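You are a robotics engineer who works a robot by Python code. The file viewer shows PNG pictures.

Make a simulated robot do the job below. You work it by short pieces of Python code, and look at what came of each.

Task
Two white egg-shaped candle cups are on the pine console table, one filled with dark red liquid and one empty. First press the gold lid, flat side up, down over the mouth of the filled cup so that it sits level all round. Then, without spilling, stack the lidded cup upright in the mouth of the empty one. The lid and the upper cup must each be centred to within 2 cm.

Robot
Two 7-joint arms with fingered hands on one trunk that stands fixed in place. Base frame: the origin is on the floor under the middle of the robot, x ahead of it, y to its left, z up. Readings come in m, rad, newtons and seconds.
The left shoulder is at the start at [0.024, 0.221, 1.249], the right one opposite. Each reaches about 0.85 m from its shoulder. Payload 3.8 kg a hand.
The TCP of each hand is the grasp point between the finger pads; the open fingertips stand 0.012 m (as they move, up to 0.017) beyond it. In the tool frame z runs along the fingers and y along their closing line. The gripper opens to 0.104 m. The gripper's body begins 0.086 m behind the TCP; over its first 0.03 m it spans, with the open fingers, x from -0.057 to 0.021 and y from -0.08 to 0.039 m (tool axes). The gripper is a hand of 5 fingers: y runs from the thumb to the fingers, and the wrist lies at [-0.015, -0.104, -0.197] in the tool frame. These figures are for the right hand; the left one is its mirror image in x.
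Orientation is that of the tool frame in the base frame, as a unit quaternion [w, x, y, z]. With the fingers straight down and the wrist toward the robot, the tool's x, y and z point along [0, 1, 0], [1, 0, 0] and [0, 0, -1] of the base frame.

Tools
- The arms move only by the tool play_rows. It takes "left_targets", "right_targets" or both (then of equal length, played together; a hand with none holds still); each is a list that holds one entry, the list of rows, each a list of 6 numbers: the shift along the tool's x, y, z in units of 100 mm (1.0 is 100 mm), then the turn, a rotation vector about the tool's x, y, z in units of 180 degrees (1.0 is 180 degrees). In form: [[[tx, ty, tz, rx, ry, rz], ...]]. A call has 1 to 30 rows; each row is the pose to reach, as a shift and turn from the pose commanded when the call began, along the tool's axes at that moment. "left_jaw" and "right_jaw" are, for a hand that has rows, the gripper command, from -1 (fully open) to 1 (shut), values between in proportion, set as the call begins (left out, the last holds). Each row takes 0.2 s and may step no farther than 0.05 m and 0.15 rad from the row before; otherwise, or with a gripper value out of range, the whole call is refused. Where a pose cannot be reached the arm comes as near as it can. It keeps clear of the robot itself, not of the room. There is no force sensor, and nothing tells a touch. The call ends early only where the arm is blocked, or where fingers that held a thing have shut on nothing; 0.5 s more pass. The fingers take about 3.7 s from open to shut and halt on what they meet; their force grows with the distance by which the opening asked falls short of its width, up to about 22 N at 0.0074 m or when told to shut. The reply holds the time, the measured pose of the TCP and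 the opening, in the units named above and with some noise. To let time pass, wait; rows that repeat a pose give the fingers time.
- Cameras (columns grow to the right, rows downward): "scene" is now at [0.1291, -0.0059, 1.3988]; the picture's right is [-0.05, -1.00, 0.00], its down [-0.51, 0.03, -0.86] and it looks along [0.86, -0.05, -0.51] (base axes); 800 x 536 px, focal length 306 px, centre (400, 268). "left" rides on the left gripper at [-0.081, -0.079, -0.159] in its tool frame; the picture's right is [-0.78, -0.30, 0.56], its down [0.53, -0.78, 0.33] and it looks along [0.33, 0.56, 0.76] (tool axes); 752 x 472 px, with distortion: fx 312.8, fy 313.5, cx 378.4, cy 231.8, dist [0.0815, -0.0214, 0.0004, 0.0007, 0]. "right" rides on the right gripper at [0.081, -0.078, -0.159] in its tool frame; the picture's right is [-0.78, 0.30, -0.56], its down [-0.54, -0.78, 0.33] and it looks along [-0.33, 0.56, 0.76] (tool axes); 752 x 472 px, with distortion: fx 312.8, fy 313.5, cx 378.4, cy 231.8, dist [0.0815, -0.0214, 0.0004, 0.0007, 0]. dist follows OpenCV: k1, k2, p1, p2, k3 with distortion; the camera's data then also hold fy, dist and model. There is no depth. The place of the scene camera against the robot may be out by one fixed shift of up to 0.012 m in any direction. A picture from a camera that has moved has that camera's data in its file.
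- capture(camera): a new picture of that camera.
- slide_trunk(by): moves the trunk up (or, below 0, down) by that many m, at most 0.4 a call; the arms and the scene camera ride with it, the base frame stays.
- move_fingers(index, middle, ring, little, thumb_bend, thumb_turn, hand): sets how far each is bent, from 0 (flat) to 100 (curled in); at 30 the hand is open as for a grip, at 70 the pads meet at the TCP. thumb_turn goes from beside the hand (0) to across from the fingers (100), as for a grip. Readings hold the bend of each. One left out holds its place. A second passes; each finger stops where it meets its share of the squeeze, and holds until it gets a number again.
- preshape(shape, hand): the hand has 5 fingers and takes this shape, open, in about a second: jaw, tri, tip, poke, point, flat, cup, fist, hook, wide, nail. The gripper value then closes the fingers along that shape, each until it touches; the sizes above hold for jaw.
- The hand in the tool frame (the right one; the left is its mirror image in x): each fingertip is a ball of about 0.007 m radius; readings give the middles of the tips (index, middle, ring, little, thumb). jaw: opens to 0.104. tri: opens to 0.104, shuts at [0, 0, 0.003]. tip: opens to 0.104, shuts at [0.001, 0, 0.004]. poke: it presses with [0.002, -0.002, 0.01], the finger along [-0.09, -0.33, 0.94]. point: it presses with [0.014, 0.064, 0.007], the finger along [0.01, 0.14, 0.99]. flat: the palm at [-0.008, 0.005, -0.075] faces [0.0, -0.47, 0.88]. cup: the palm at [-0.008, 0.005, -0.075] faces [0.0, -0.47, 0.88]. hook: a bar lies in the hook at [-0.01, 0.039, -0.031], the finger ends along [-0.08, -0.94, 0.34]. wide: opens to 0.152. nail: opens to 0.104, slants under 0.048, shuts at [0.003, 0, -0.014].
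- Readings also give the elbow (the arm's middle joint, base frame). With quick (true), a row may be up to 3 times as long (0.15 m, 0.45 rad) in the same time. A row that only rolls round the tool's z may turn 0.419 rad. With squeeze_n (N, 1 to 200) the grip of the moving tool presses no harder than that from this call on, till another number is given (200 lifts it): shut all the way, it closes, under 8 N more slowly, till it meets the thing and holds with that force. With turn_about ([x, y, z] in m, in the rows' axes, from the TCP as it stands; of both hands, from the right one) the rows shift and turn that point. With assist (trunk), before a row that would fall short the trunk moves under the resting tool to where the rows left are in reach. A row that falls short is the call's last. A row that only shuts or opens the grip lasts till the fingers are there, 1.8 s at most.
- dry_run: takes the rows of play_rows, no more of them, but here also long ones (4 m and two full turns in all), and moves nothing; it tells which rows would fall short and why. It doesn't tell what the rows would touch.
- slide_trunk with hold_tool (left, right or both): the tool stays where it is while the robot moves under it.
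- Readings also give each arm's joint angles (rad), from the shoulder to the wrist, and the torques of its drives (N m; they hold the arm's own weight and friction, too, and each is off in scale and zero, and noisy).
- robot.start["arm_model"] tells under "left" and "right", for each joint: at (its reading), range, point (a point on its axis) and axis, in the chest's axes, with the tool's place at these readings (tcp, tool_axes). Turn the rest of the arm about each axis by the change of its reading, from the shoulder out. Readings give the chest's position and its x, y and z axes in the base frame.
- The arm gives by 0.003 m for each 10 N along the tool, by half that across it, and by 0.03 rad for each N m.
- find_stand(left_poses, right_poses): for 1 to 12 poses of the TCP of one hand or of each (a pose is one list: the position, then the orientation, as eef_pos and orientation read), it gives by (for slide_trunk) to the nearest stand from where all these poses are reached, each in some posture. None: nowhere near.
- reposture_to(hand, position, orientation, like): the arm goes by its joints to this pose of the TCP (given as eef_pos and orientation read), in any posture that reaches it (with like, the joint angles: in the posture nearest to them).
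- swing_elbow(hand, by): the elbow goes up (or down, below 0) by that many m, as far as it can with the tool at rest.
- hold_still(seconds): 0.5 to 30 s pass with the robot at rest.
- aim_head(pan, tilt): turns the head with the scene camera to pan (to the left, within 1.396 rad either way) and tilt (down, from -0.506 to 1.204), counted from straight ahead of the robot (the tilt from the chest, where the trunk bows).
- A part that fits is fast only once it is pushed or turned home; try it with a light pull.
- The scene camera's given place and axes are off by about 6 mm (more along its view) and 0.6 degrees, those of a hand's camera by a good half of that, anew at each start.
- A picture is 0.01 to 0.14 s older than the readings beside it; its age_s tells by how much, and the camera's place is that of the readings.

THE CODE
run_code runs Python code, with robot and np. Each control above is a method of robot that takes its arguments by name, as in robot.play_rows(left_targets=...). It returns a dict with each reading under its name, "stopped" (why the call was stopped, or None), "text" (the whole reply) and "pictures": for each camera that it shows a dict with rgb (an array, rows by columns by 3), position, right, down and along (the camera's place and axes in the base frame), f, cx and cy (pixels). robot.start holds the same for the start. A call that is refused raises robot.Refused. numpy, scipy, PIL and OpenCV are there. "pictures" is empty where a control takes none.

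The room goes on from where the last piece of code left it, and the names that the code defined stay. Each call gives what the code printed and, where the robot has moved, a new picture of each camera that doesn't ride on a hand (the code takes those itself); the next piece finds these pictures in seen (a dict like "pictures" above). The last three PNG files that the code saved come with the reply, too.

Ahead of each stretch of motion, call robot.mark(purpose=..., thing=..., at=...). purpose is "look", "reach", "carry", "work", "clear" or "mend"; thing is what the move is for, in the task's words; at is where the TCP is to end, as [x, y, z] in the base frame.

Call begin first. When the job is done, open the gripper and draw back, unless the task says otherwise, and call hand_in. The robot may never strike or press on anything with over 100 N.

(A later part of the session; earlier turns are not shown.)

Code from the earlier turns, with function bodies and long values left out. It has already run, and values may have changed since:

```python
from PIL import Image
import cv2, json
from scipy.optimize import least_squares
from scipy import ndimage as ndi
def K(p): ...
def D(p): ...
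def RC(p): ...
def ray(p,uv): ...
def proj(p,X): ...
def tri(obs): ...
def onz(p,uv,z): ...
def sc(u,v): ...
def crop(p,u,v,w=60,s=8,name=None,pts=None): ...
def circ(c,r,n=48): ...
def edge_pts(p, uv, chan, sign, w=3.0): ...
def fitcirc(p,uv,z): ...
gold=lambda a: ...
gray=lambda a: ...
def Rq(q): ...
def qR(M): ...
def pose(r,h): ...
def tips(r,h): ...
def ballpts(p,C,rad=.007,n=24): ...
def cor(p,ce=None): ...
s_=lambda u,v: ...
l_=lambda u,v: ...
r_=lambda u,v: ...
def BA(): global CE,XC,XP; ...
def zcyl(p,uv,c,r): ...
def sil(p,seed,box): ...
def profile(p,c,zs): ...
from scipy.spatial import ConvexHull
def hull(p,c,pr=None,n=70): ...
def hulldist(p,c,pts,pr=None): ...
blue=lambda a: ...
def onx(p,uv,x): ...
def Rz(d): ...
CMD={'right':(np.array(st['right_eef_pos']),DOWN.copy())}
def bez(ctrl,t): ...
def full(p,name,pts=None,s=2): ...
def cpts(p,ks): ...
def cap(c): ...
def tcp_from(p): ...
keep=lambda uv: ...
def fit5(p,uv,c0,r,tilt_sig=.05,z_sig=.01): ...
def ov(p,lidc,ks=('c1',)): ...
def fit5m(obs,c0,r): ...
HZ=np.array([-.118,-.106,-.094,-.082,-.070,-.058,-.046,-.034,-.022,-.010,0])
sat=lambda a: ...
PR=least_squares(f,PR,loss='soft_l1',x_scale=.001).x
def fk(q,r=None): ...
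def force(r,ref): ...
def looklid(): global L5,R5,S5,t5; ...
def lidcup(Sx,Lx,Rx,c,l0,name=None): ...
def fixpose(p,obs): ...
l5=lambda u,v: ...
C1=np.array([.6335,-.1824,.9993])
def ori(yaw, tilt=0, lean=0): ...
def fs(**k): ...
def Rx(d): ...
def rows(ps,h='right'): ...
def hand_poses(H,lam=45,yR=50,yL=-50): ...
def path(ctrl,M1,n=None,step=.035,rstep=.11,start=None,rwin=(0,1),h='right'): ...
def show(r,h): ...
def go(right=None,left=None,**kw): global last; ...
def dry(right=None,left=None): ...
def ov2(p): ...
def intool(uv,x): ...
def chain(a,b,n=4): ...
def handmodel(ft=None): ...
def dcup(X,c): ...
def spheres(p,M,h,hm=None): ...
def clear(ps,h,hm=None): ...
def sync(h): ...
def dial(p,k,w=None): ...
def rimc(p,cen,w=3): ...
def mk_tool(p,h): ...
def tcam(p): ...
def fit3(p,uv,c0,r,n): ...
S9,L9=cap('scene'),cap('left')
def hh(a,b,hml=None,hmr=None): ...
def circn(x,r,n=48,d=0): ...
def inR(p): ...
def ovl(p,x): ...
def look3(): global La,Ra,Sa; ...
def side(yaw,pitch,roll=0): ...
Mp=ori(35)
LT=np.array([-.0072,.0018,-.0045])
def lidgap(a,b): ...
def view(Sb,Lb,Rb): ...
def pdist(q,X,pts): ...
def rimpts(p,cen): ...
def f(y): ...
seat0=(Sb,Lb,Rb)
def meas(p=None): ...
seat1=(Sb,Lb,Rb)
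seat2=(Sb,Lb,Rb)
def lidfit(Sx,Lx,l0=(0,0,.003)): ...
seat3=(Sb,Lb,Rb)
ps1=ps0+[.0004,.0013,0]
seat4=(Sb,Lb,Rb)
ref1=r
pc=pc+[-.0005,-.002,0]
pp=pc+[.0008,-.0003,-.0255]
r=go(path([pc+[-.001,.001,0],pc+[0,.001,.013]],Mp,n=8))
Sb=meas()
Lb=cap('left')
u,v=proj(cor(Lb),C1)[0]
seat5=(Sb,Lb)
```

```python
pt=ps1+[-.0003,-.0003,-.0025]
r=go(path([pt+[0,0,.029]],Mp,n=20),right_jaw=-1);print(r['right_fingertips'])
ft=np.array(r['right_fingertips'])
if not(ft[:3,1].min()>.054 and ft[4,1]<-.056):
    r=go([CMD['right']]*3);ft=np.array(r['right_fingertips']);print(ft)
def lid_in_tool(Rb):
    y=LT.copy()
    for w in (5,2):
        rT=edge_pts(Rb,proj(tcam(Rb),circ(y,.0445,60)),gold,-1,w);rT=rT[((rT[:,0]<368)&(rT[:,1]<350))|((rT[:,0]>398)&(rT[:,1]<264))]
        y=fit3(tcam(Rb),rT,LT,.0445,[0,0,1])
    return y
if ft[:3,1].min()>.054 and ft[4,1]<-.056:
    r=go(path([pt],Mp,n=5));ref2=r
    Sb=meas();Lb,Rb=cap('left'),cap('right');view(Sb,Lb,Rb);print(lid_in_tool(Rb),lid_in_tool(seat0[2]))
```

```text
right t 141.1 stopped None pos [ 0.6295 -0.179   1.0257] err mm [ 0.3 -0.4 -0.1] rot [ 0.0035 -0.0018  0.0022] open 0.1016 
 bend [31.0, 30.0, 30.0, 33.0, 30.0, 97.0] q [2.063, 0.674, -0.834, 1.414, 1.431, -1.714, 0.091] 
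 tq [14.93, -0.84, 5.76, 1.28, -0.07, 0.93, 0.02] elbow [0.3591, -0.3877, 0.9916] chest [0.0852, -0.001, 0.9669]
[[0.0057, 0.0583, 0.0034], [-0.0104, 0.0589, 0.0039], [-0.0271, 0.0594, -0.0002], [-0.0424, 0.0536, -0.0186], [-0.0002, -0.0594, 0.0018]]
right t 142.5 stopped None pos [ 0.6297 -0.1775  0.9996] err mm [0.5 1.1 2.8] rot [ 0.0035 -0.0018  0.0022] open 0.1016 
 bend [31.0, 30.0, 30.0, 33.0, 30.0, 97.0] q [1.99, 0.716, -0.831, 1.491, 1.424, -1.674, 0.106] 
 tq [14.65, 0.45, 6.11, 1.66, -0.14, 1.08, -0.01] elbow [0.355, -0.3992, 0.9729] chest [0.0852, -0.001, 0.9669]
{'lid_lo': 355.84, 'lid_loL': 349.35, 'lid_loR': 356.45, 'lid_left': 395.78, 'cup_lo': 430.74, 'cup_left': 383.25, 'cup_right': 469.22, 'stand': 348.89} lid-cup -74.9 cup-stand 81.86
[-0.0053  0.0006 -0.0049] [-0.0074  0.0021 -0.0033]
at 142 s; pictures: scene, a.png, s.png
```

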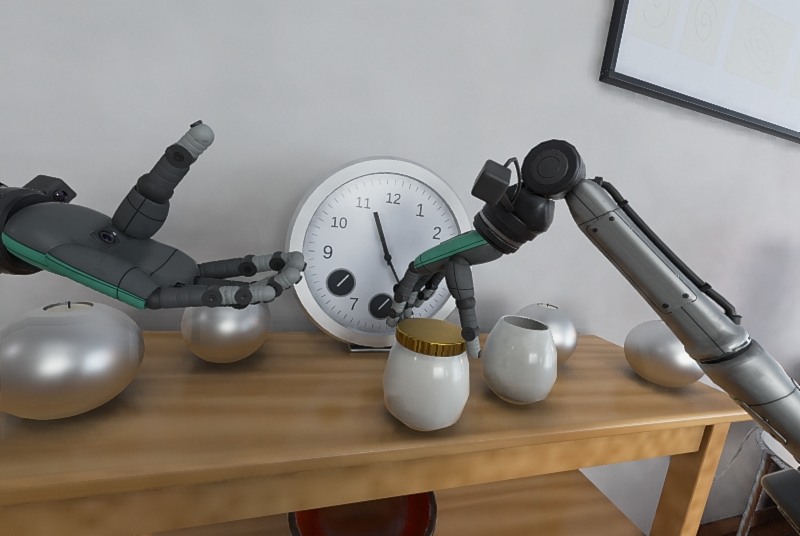

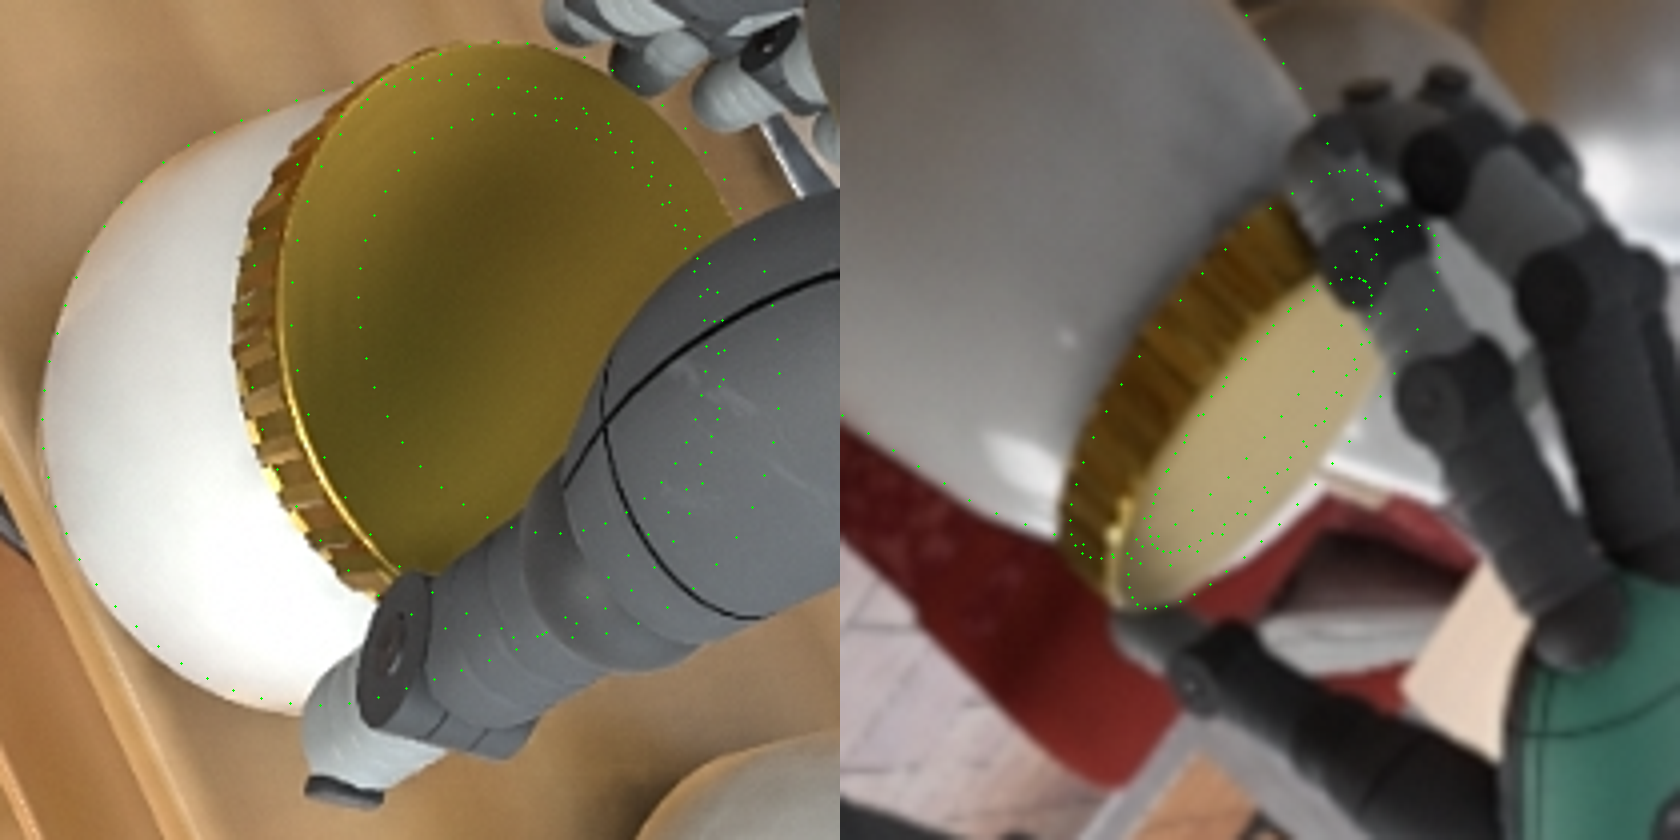

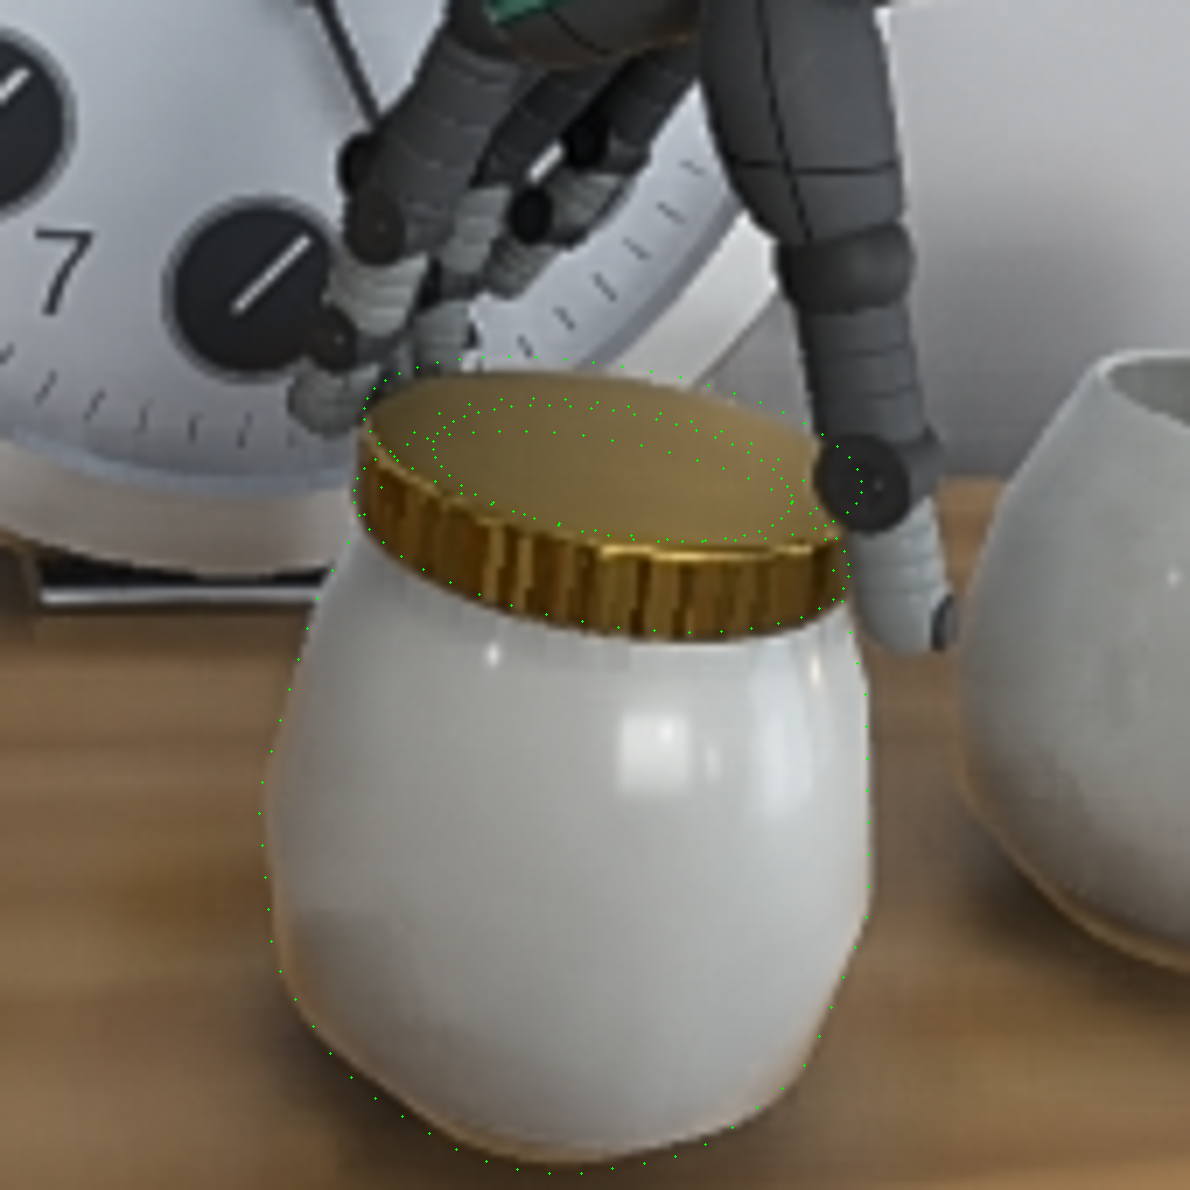

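```python
pt=CMD['right'][0]+Mp@[.0013,-.0018,.0015]
r=go([(pt,Mp)]*5,right_jaw=-.4,squeeze_n=10);print(force(r,ref2),r['right_fingertips']);ref3=r
Sb=meas();Lb,Rb=cap('left'),cap('right');view(Sb,Lb,Rb);print(lid_in_tool(Rb));seat6=(Sb,Lb,Rb)
```

```text
right t 143.9 stopped None pos [ 0.6273 -0.1787  0.9965] err mm [ 0.3 -0.1  1.2] rot [ 0.0035 -0.0018  0.0022] open 0.0843 
 bend [39.0, 37.0, 40.0, 42.0, 37.0, 98.0] q [1.983, 0.723, -0.827, 1.508, 1.426, -1.672, 0.115] 
 tq [14.83, 0.09, 6.05, 1.02, -0.13, 0.93, 0.05] elbow [0.3544, -0.3971, 0.9726] chest [0.0852, -0.001, 0.9669]
[-0.1999 -0.4238 -0.2382] [[0.0059, 0.0475, 0.0033], [-0.0106, 0.0494, 0.0033], [-0.0285, 0.0472, -0.0005], [-0.0422, 0.0445, -0.0136], [0.0001, -0.049, 0.0027]]
{'lid_lo': 355.98, 'lid_loL': 349.18, 'lid_loR': 356.9, 'lid_left': 397.18, 'cup_lo': 430.74, 'cup_left': 383.21, 'cup_right': 469.18, 'stand': 348.92} lid-cup -74.75 cup-stand 81.82
[-0.0083  0.0012 -0.0049]
at 144 s; pictures: scene, a.png, s.png
```

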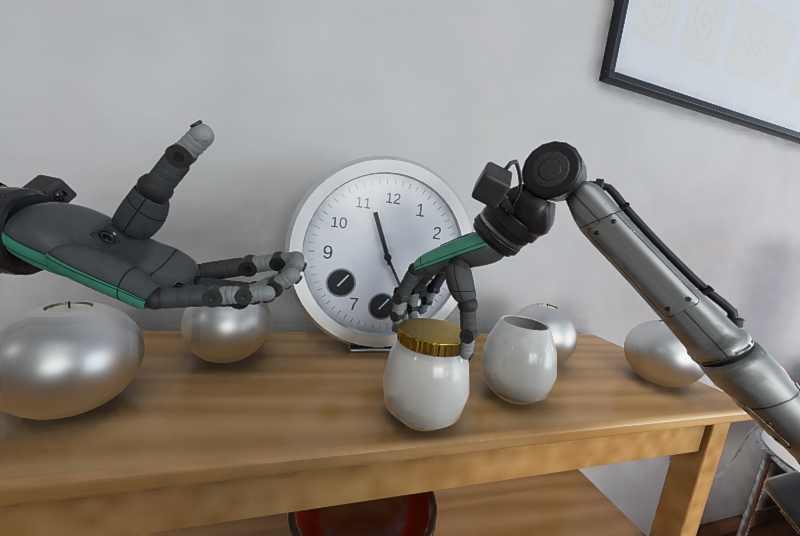

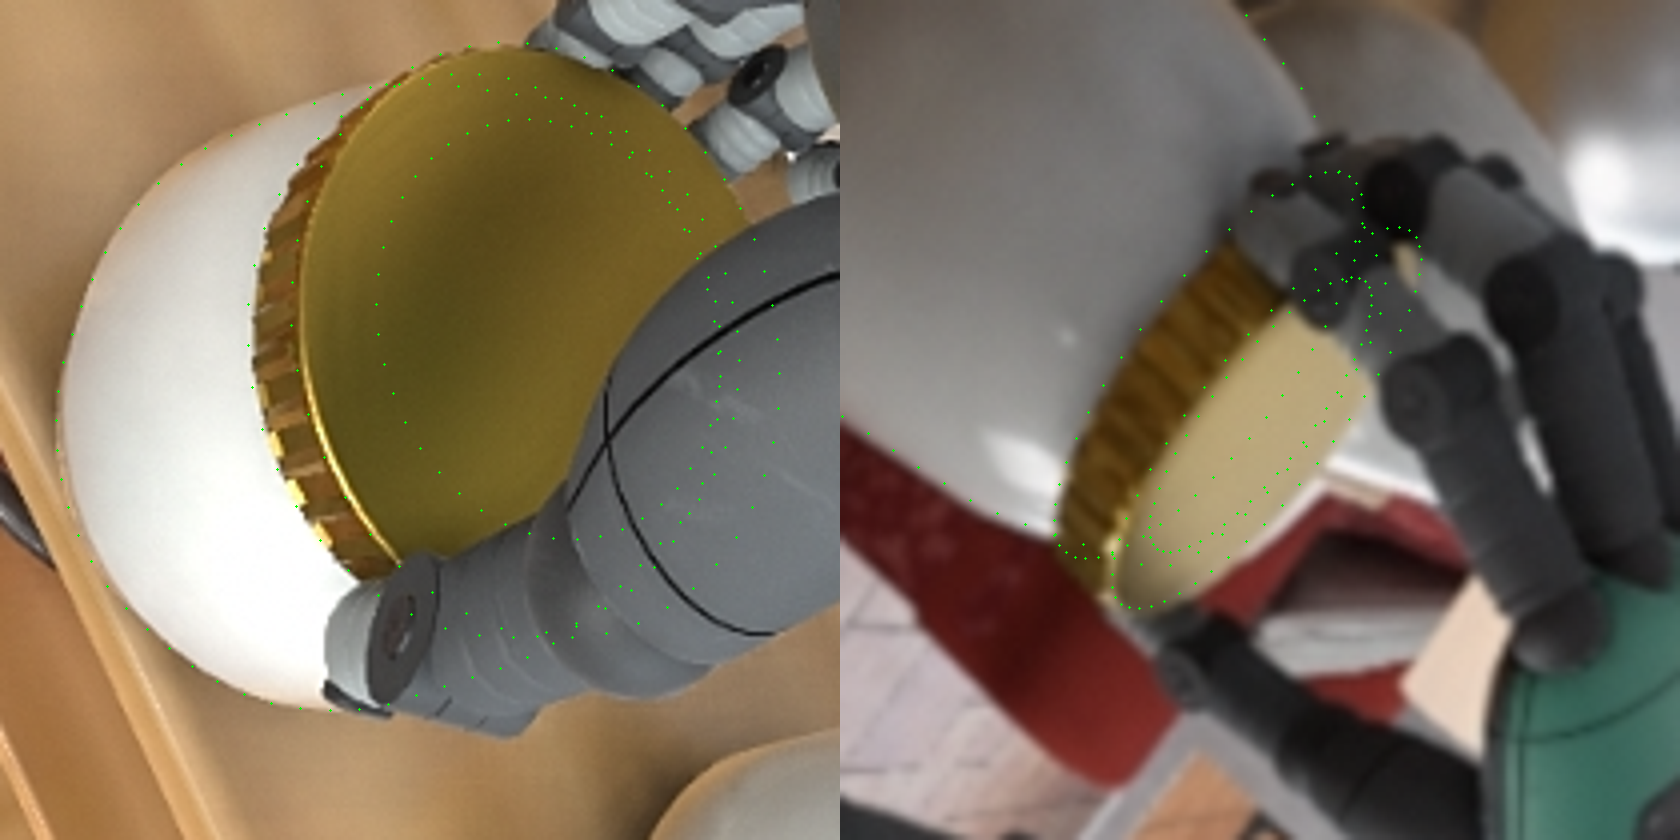

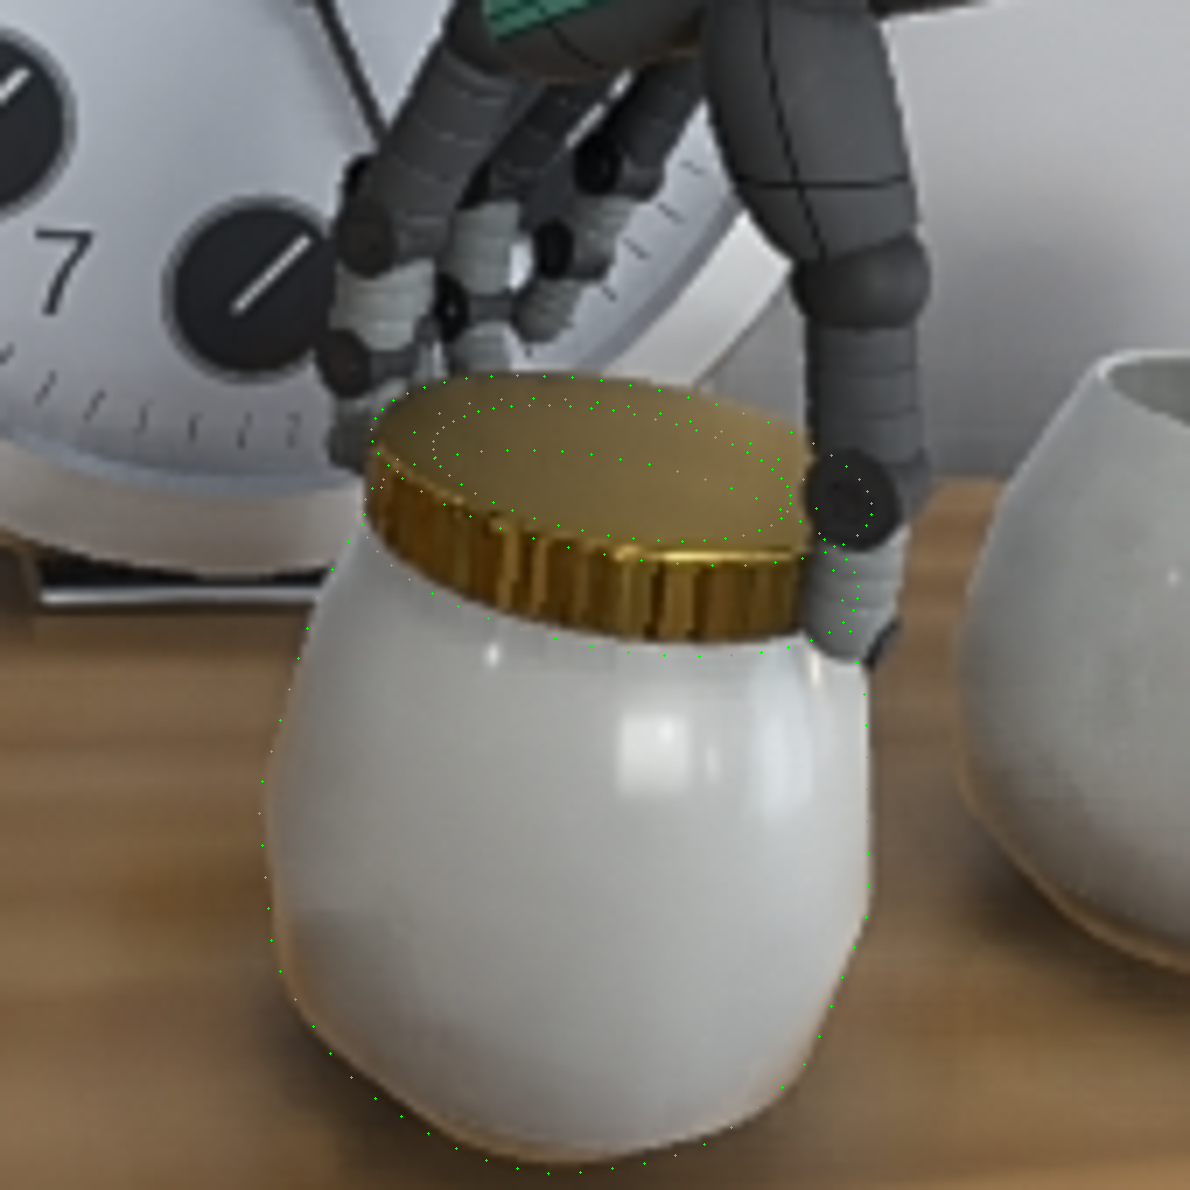

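```python
pgrip=CMD['right'][0].copy()
r=go(path([pgrip+[0,0,.0035]],Mp,n=4));print(force(r,ref3),r['right_fingertips'])
Sb=meas();Lb,Rb=cap('left'),cap('right');print(lid_in_tool(Rb))
Image.fromarray(np.hstack([crop(seat6[0],430,370,70,6),crop(Sb,430,370,70,6)])).save('s.png')
def zfar(p,uv,c,r):
    d=ray(p,uv);o=p['position'];out=[]
    for k in d:
        a=k[:2]@k[:2];b=2*k[:2]@(o[:2]-c[:2]);cc=(o[:2]-c[:2])@(o[:2]-c[:2])-r*r
        out.append(o[2]+(-b+np.sqrt(b*b-4*a*cc))/(2*a)*k[2])
    return np.array(out)
print('inner depth',zfar(cor(S9),np.array([(640,473),(635,561)])/10+[255,320],np.array([.7035,-.0515]),.043))
```

```text
right t 145.0 stopped None pos [ 0.6285 -0.1773  0.9995] err mm [1.5 1.3 0.7] rot [ 0.0035 -0.0018  0.0022] open 0.0842 
 bend [39.0, 37.0, 40.0, 42.0, 38.0, 99.0] q [1.99, 0.716, -0.827, 1.497, 1.426, -1.677, 0.112] 
 tq [15.1, -0.31, 5.67, 0.98, -0.16, 0.87, 0.0] elbow [0.3548, -0.398, 0.9746] chest [0.0852, -0.0011, 0.9669]
[ 0.1239  0.0332 -0.6067] [[0.0059, 0.0475, 0.0033], [-0.0106, 0.0494, 0.0033], [-0.0283, 0.0463, -0.0006], [-0.0422, 0.0445, -0.0136], [-0.001, -0.0502, 0.003]]
{'lid_lo': 353.48, 'lid_loL': 346.59, 'lid_loR': 354.27, 'lid_left': 397.81, 'cup_lo': 430.73, 'cup_left': 383.2, 'cup_right': 469.17, 'stand': 348.84} lid-cup -77.25 cup-stand 81.9
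[-0.0084  0.001  -0.005 ]
inner depth [0.8967 0.8822]
at 145 s; pictures: scene, s.png
```

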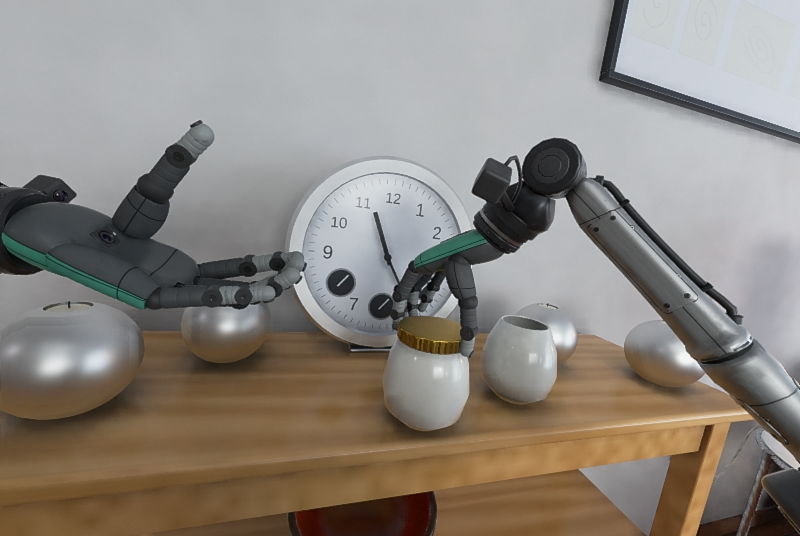

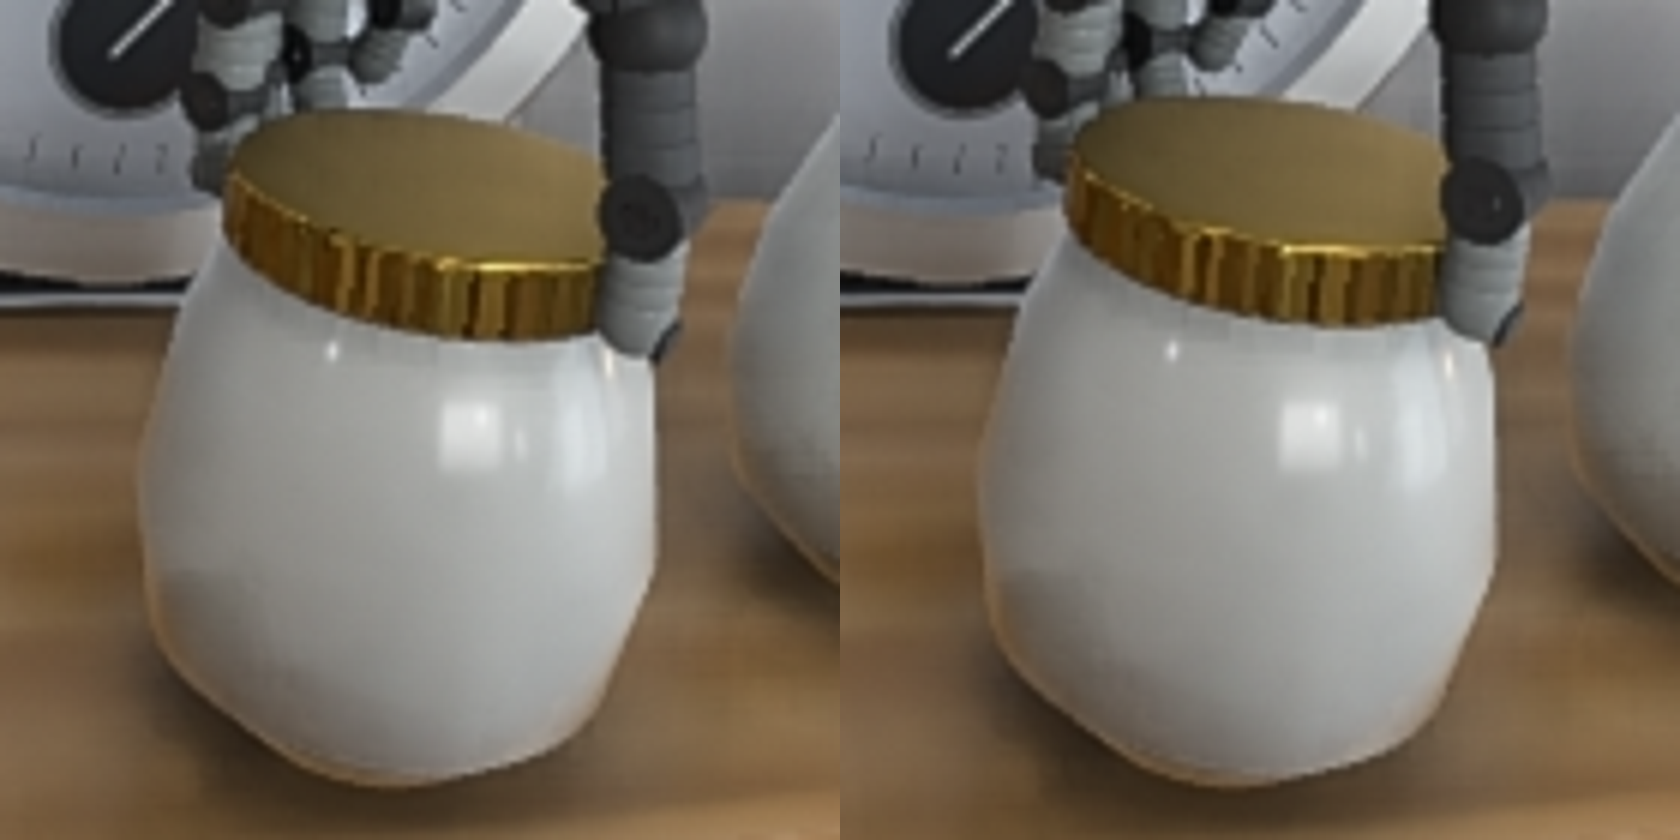

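```python
robot.mark(purpose='work',thing='gold lid',at=pgrip.tolist())
r=go(path([pgrip+[0,0,.015],pgrip+[.0008,.0015,.036]],Mp,n=6));print(r['right_fingertips']);ref=r
Sb,Lb,Rb=cap('scene'),cap('left'),cap('right');print(lid_in_tool(Rb));x=np.r_[-.0084,.001,-.0055,0,0];view(Sb,Lb,Rb)
```

```text
right t 146.4 stopped None pos [ 0.6267 -0.1757  1.0327] err mm [-1.1  1.4  1.4] rot [ 0.0035 -0.0018  0.0022] open 0.0842 
 bend [39.0, 37.0, 40.0, 42.0, 38.0, 99.0] q [2.07, 0.66, -0.822, 1.407, 1.424, -1.733, 0.096] 
 tq [14.93, -0.3, 5.53, 1.47, -0.19, 0.91, 0.09] elbow [0.3648, -0.382, 0.9932] chest [0.0852, -0.0009, 0.9669]
[[0.0059, 0.0475, 0.0033], [-0.0106, 0.0494, 0.0033], [-0.0283, 0.0463, -0.0006], [-0.0422, 0.0445, -0.0136], [-0.001, -0.0502, 0.003]]
[-0.0083  0.0008 -0.0054]
at 146 s; pictures: scene, a.png, s.png
```

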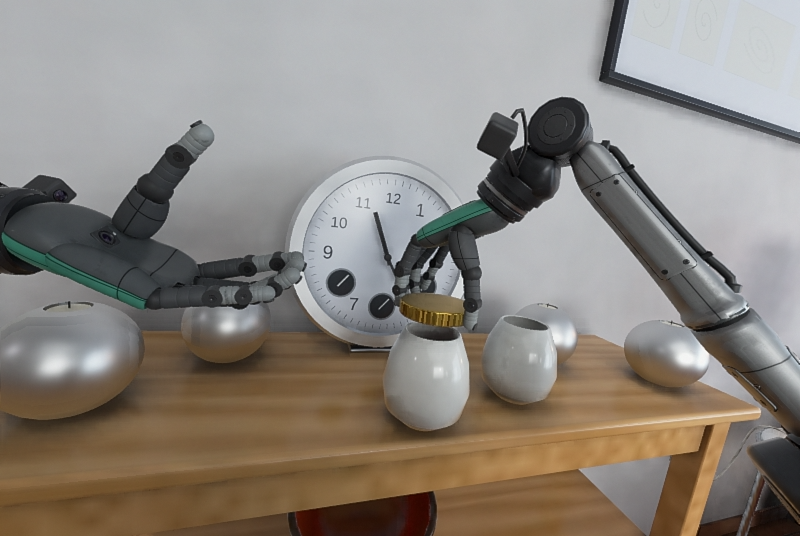

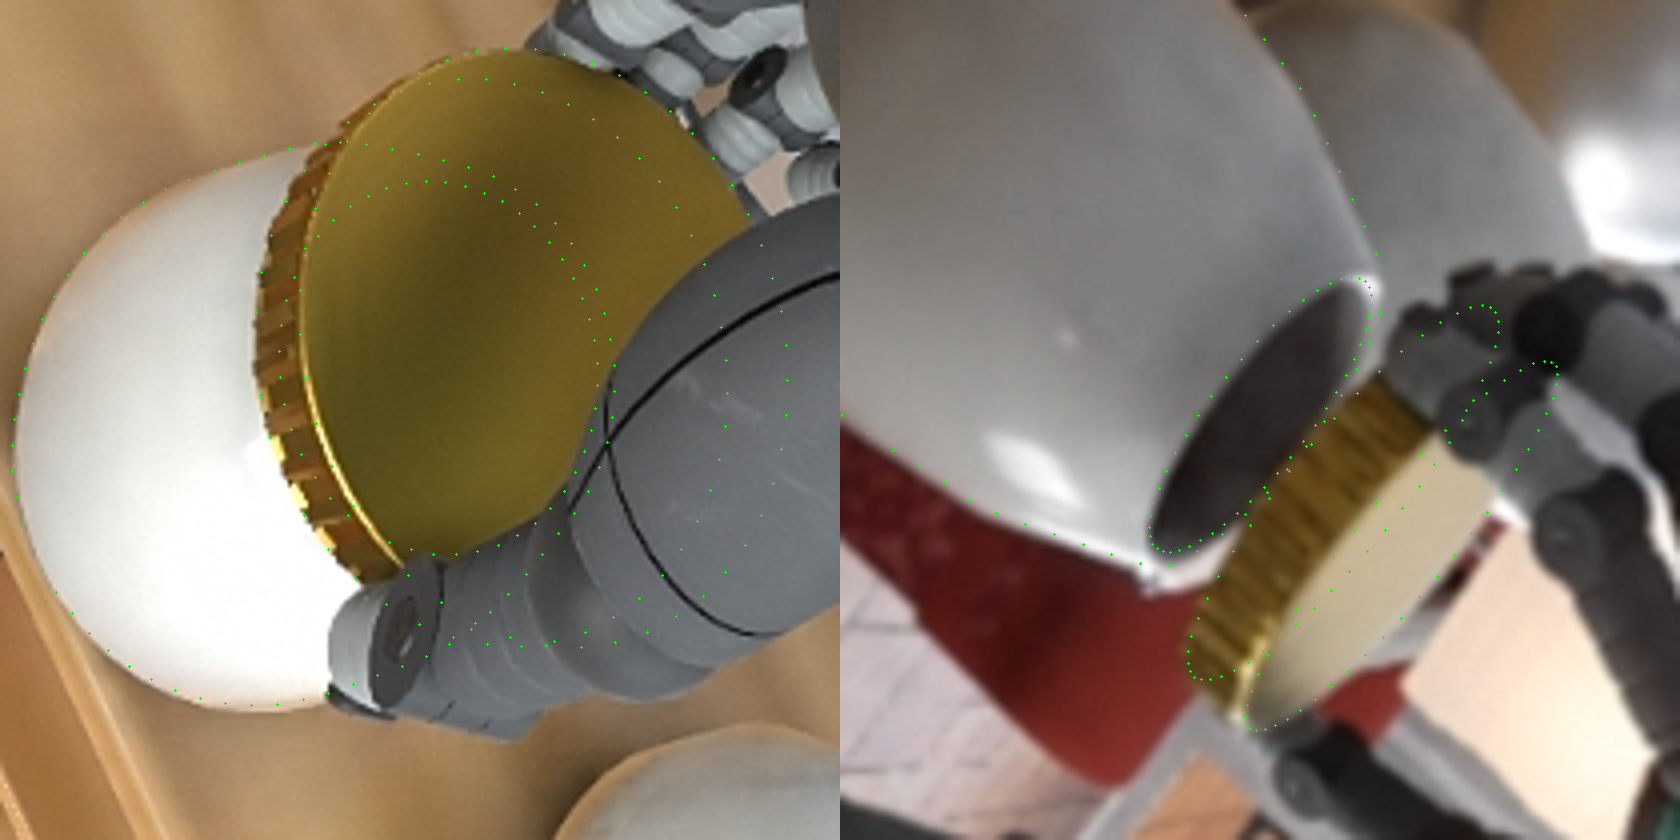

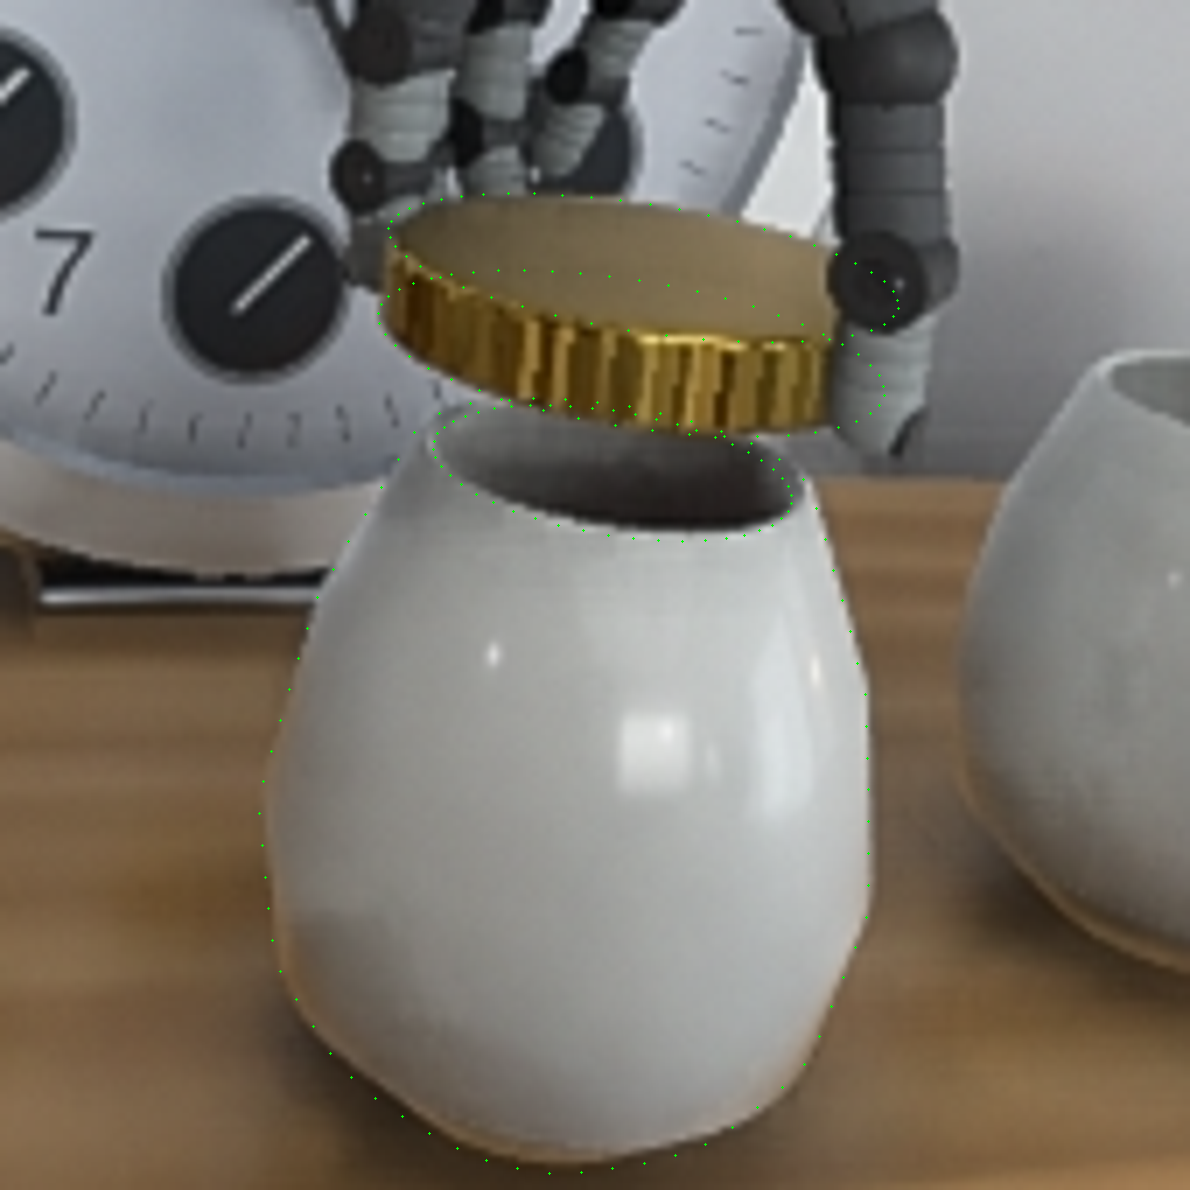

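```python
hovS,hovL=Sb,Lb
def camfix_rim(p,keep):
    q=cor(p);off=np.zeros(3)
    for w in (3,1.5):
        Q=dict(q,position=q['position']+off);X=circ(C1,.032,72);v=(q['position']-C1)[:2];v/=np.linalg.norm(v)
        e=edge_pts(p,proj(Q,X),gray,1,w)[((X[:,:2]-C1[:2])/.032)@v>keep]
        off=least_squares(lambda o:np.r_[o/.001,pdist(dict(q,position=q['position']+o),circ(C1,.032,120),e)/.4],off,loss='cauchy',x_scale=.001).x
    print('cam off',off*1e3);return dict(q,position=q['position']+off)
QS,QL=camfix_rim(hovS,-.5),camfix_rim(hovL,-.5)
def cupshift(p,p0,Q):
    m=np.zeros(p['rgb'].shape[:2],np.uint8)
    uv=np.vstack([proj(Q,circ(C1+[0,0,h],r+.006)) for h,r in zip(HZ[:7],PR[:7])]);cv2.fillConvexPoly(m,uv[ConvexHull(uv).vertices].astype(np.int32),1)
    uv=np.vstack([proj(Q,circ(C1+[0,0,h],.06)) for h in (-.02,.05)]);cv2.fillConvexPoly(m,uv[ConvexHull(uv).vertices].astype(np.int32),0)
    g=lambda a:ndi.gaussian_laplace(np.log(a['rgb'][...,2].astype(float)+10),1.3)
    A,B=g(p0),g(p);vv,uu=np.nonzero(m)
    return least_squares(lambda s:(ndi.map_coordinates(B,[vv+s[1],uu+s[0]],order=1)-A[vv,uu])*100,[.1,.1],diff_step=None,loss='soft_l1').x
def lidfit2(Sx,Lx,z0=.003,name=None):
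    qs=[]
    for p,p0,Q in ((Sx,hovS,QS),(Lx,hovL,QL)):
        s=cupshift(p,p0,Q) if p is not p0 else np.zeros(2);qs.append(dict(Q,rgb=p['rgb'],cx=Q['cx']+s[0],cy=Q['cy']+s[1]))
    y0=np.r_[C1+[0,0,z0],0,0]
    for w in (3,1.5):
        ob=[]
        for i,Q in enumerate(qs):
            X=circn(y0,.0452,90,-.015);v=(Q['position']-C1)[:2];v/=np.linalg.norm(v);d=(X[:,:2]-y0[:2])/.0452
            az=np.degrees(np.arctan2(d[:,1],d[:,0]))%360;free=((az>62)&(az<203))|((az>238)&(az<350)&(i==1))
            B=edge_pts(Q,proj(Q,X),lambda a:a[...,2],1,w)[(d@v>.0)&free]
            Tt=edge_pts(Q,proj(Q,circn(y0,.0445,90)),lambda a:a[...,2],-1,w)[(d@v>.3)&free]
            Sd=edge_pts(Q,proj(Q,circn(y0,.0452,90,-.008)),lambda a:a[...,1]-a[...,2],-1,w)[(abs(d@v-.11)<.12)&free]
            ob.append((B,Tt,Sd))
        def f(y):
            res=[y[3:]/.01]
            for Q,(B,Tt,Sd) in zip(qs,ob):res+=[pdist(Q,circn(y,.0452,120,-.015),B)/.4,pdist(Q,circn(y,.0445,120),Tt)/.4,pdist(Q,circn(y,.0452,120,-.008),Sd)/.3]
            return np.concatenate(res)
        o=least_squares(f,y0,loss='cauchy',x_scale=.001);y0=o.x
    print('lid-cup mm',((y0[:3]-C1)*1e3).round(1),'tilt',y0[3:5],round(o.cost));return y0
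yh=lidfit2(hovS,hovL,.038)
for s in (seat0,seat1,seat2,seat3,seat4,seat5,seat6):lidfit2(*s[:2])
```

```text
cam off [14.4887 -6.3494 -7.733 ]
cam off [ 1.4787 -0.1607 -0.8375]
lid-cup mm [-1.6 -1.2 39.5] tilt [-0.0694  0.0707] 80
lid-cup mm [ 1.2 -2.1  5.5] tilt [-0.0527  0.0643] 68
lid-cup mm [ 1.4 -2.4  2.9] tilt [-0.0321  0.0576] 67
lid-cup mm [ 1.2 -2.5  3. ] tilt [-0.0359  0.059 ] 69
lid-cup mm [ 0.9 -3.9  3. ] tilt [-0.0314  0.0568] 67
lid-cup mm [ 0.3 -2.2  2.9] tilt [-0.012   0.0471] 66
lid-cup mm [-0.1 -1.8  4.1] tilt [-0.0241  0.0694] 66
lid-cup mm [ 0.1 -3.3  4. ] tilt [-0.0333  0.0739] 68
at 146 s; pictures: none, as the robot has not moved
```

```python
e=np.array([(435,432),(450,462),(500,494),(560,514),(640,527),(700,529),(760,520),(793,492),(775,460)])/7+[345,265]
q=cor(hovS);off=least_squares(lambda o:np.r_[o/.001,pdist(dict(q,position=q['position']+o),circ(C1,.032,120),e)/.3],np.zeros(3),x_scale=.001).x;print(off*1e3)
QS=dict(q,position=q['position']+off)
yh=lidfit2(hovS,hovL,.038)
for s in (seat0,seat1,seat2,seat3,seat4,seat5,seat6):lidfit2(*s[:2])
o=lambda Q:np.vstack([proj(Q,circn(yh,.0445)),proj(Q,circn(yh,.0452,48,-.015)),proj(Q,circ(C1,.032))])
u,v=proj(QL,C1)[0]
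Image.fromarray(np.hstack([crop(hovS,435,320,42,10,pts=o(QS)),crop(hovL,u+12,v+10,52,8,pts=o(QL))[np.r_[0:832,0:8]]])).save('a.png')
```

```text
[-0.5953  0.2614 -1.7495]
lid-cup mm [-1.  -0.2 38.1] tilt [-0.0397  0.0245] 73
lid-cup mm [-0.2 -0.3  4.2] tilt [-0.0481  0.018 ] 65
lid-cup mm [-0.  -0.5  1.7] tilt [-0.0335  0.0113] 71
lid-cup mm [-0.2 -0.5  2. ] tilt [-0.0379  0.021 ] 72
lid-cup mm [-0.7 -2.   1.9] tilt [-0.0279  0.0143] 67
lid-cup mm [ 0.2 -0.7  1.5] tilt [-0.0278  0.0028] 60
lid-cup mm [ 0.1 -0.3  1.9] tilt [-0.0183  0.0063] 56
lid-cup mm [-1.7 -1.8  1.8] tilt [-0.0076  0.006 ] 60
at 146 s; pictures: a.png
```

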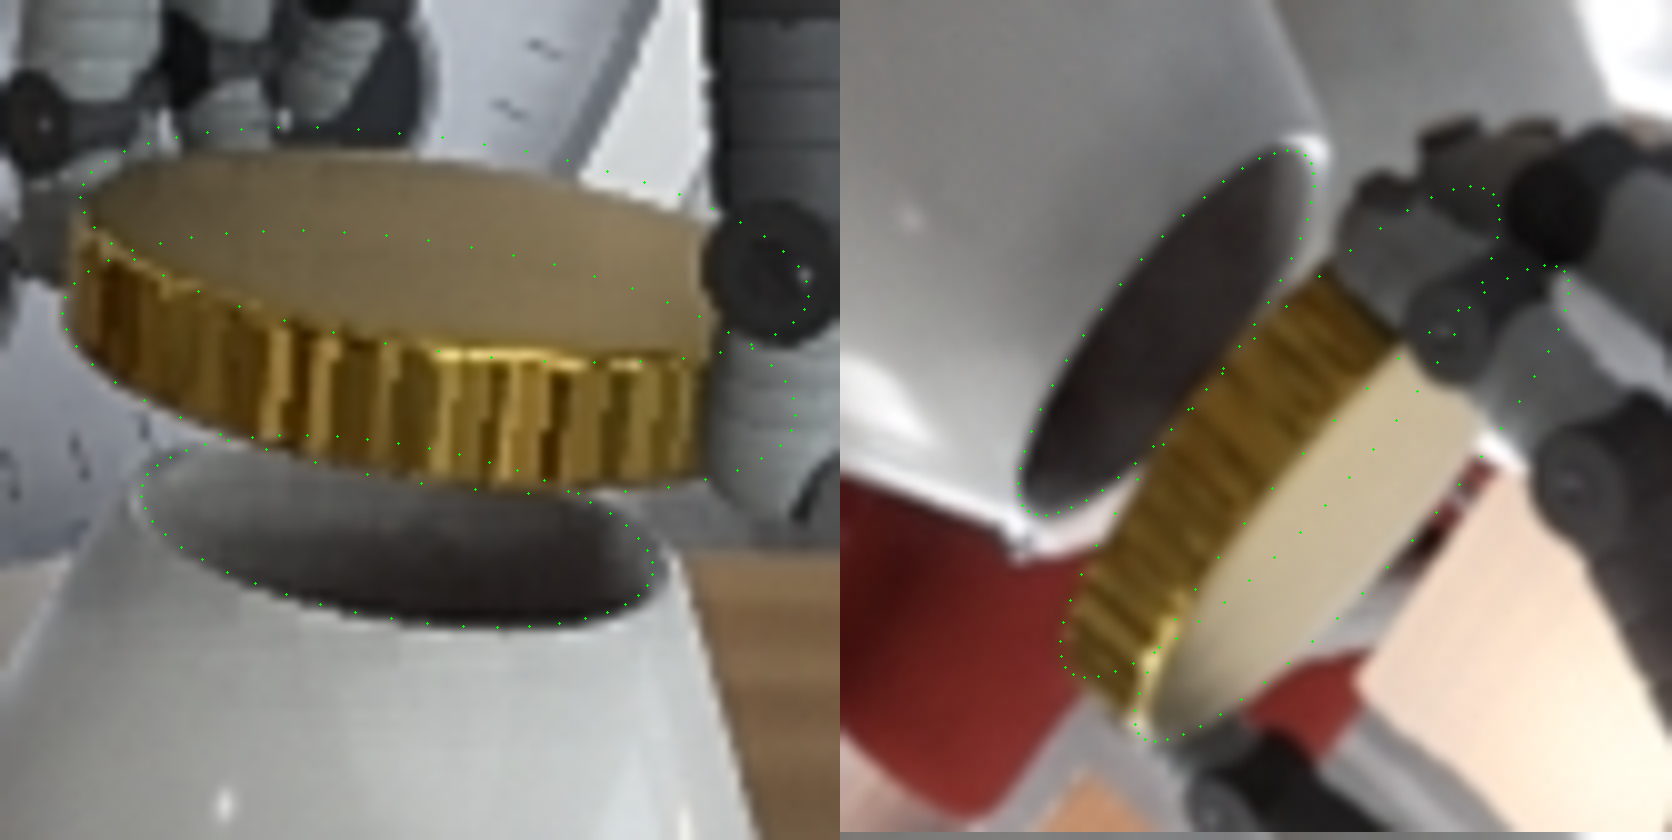

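```python
ps2=CMD['right'][0]+[.0002,.0002,-.0385]
r=go(path([ps2+[0,0,.02],ps2],Mp,n=8));print(force(r,ref))
Sb=meas();Lb=cap('left');y=lidfit2(Sb,Lb)
if np.linalg.norm(y[:2]-C1[:2])<.0012 and y[2]-C1[2]<.003:
    r=go([CMD['right']]*2,right_jaw=-1);print(r['right_fingertips'])
    Sb=meas();Lb=cap('left');y=lidfit2(Sb,Lb)
Image.fromarray(np.hstack([crop(Sb,430,370,70,6),crop(Lb,u,v-15,60,7)])).save('s.png')
```

```text
right t 148.3 stopped None pos [ 0.6267 -0.1756  0.9969] err mm [-1.3  1.3  4.1] rot [ 0.0062 -0.0055  0.0013] open 0.083 
 bend [39.0, 37.0, 40.0, 42.0, 38.0, 99.0] q [1.976, 0.724, -0.834, 1.515, 1.426, -1.658, 0.119] 
 tq [12.61, 0.31, 5.03, 1.44, 0.07, 0.42, 0.05] elbow [0.3553, -0.3982, 0.9726] chest [0.0843, 0.0013, 0.968]
[-1.562  -0.3699 -2.4295]
{'lid_lo': 358.62, 'lid_loL': 352.13, 'lid_loR': 359.11, 'lid_left': 395.07, 'cup_lo': 432.71, 'cup_left': 383.49, 'cup_right': 468.56, 'stand': 350.72} lid-cup -74.09 cup-stand 81.99
lid-cup mm [-1.7 -0.3  2. ] tilt [-0.0181  0.0139] 59
at 148 s; pictures: scene, s.png
```

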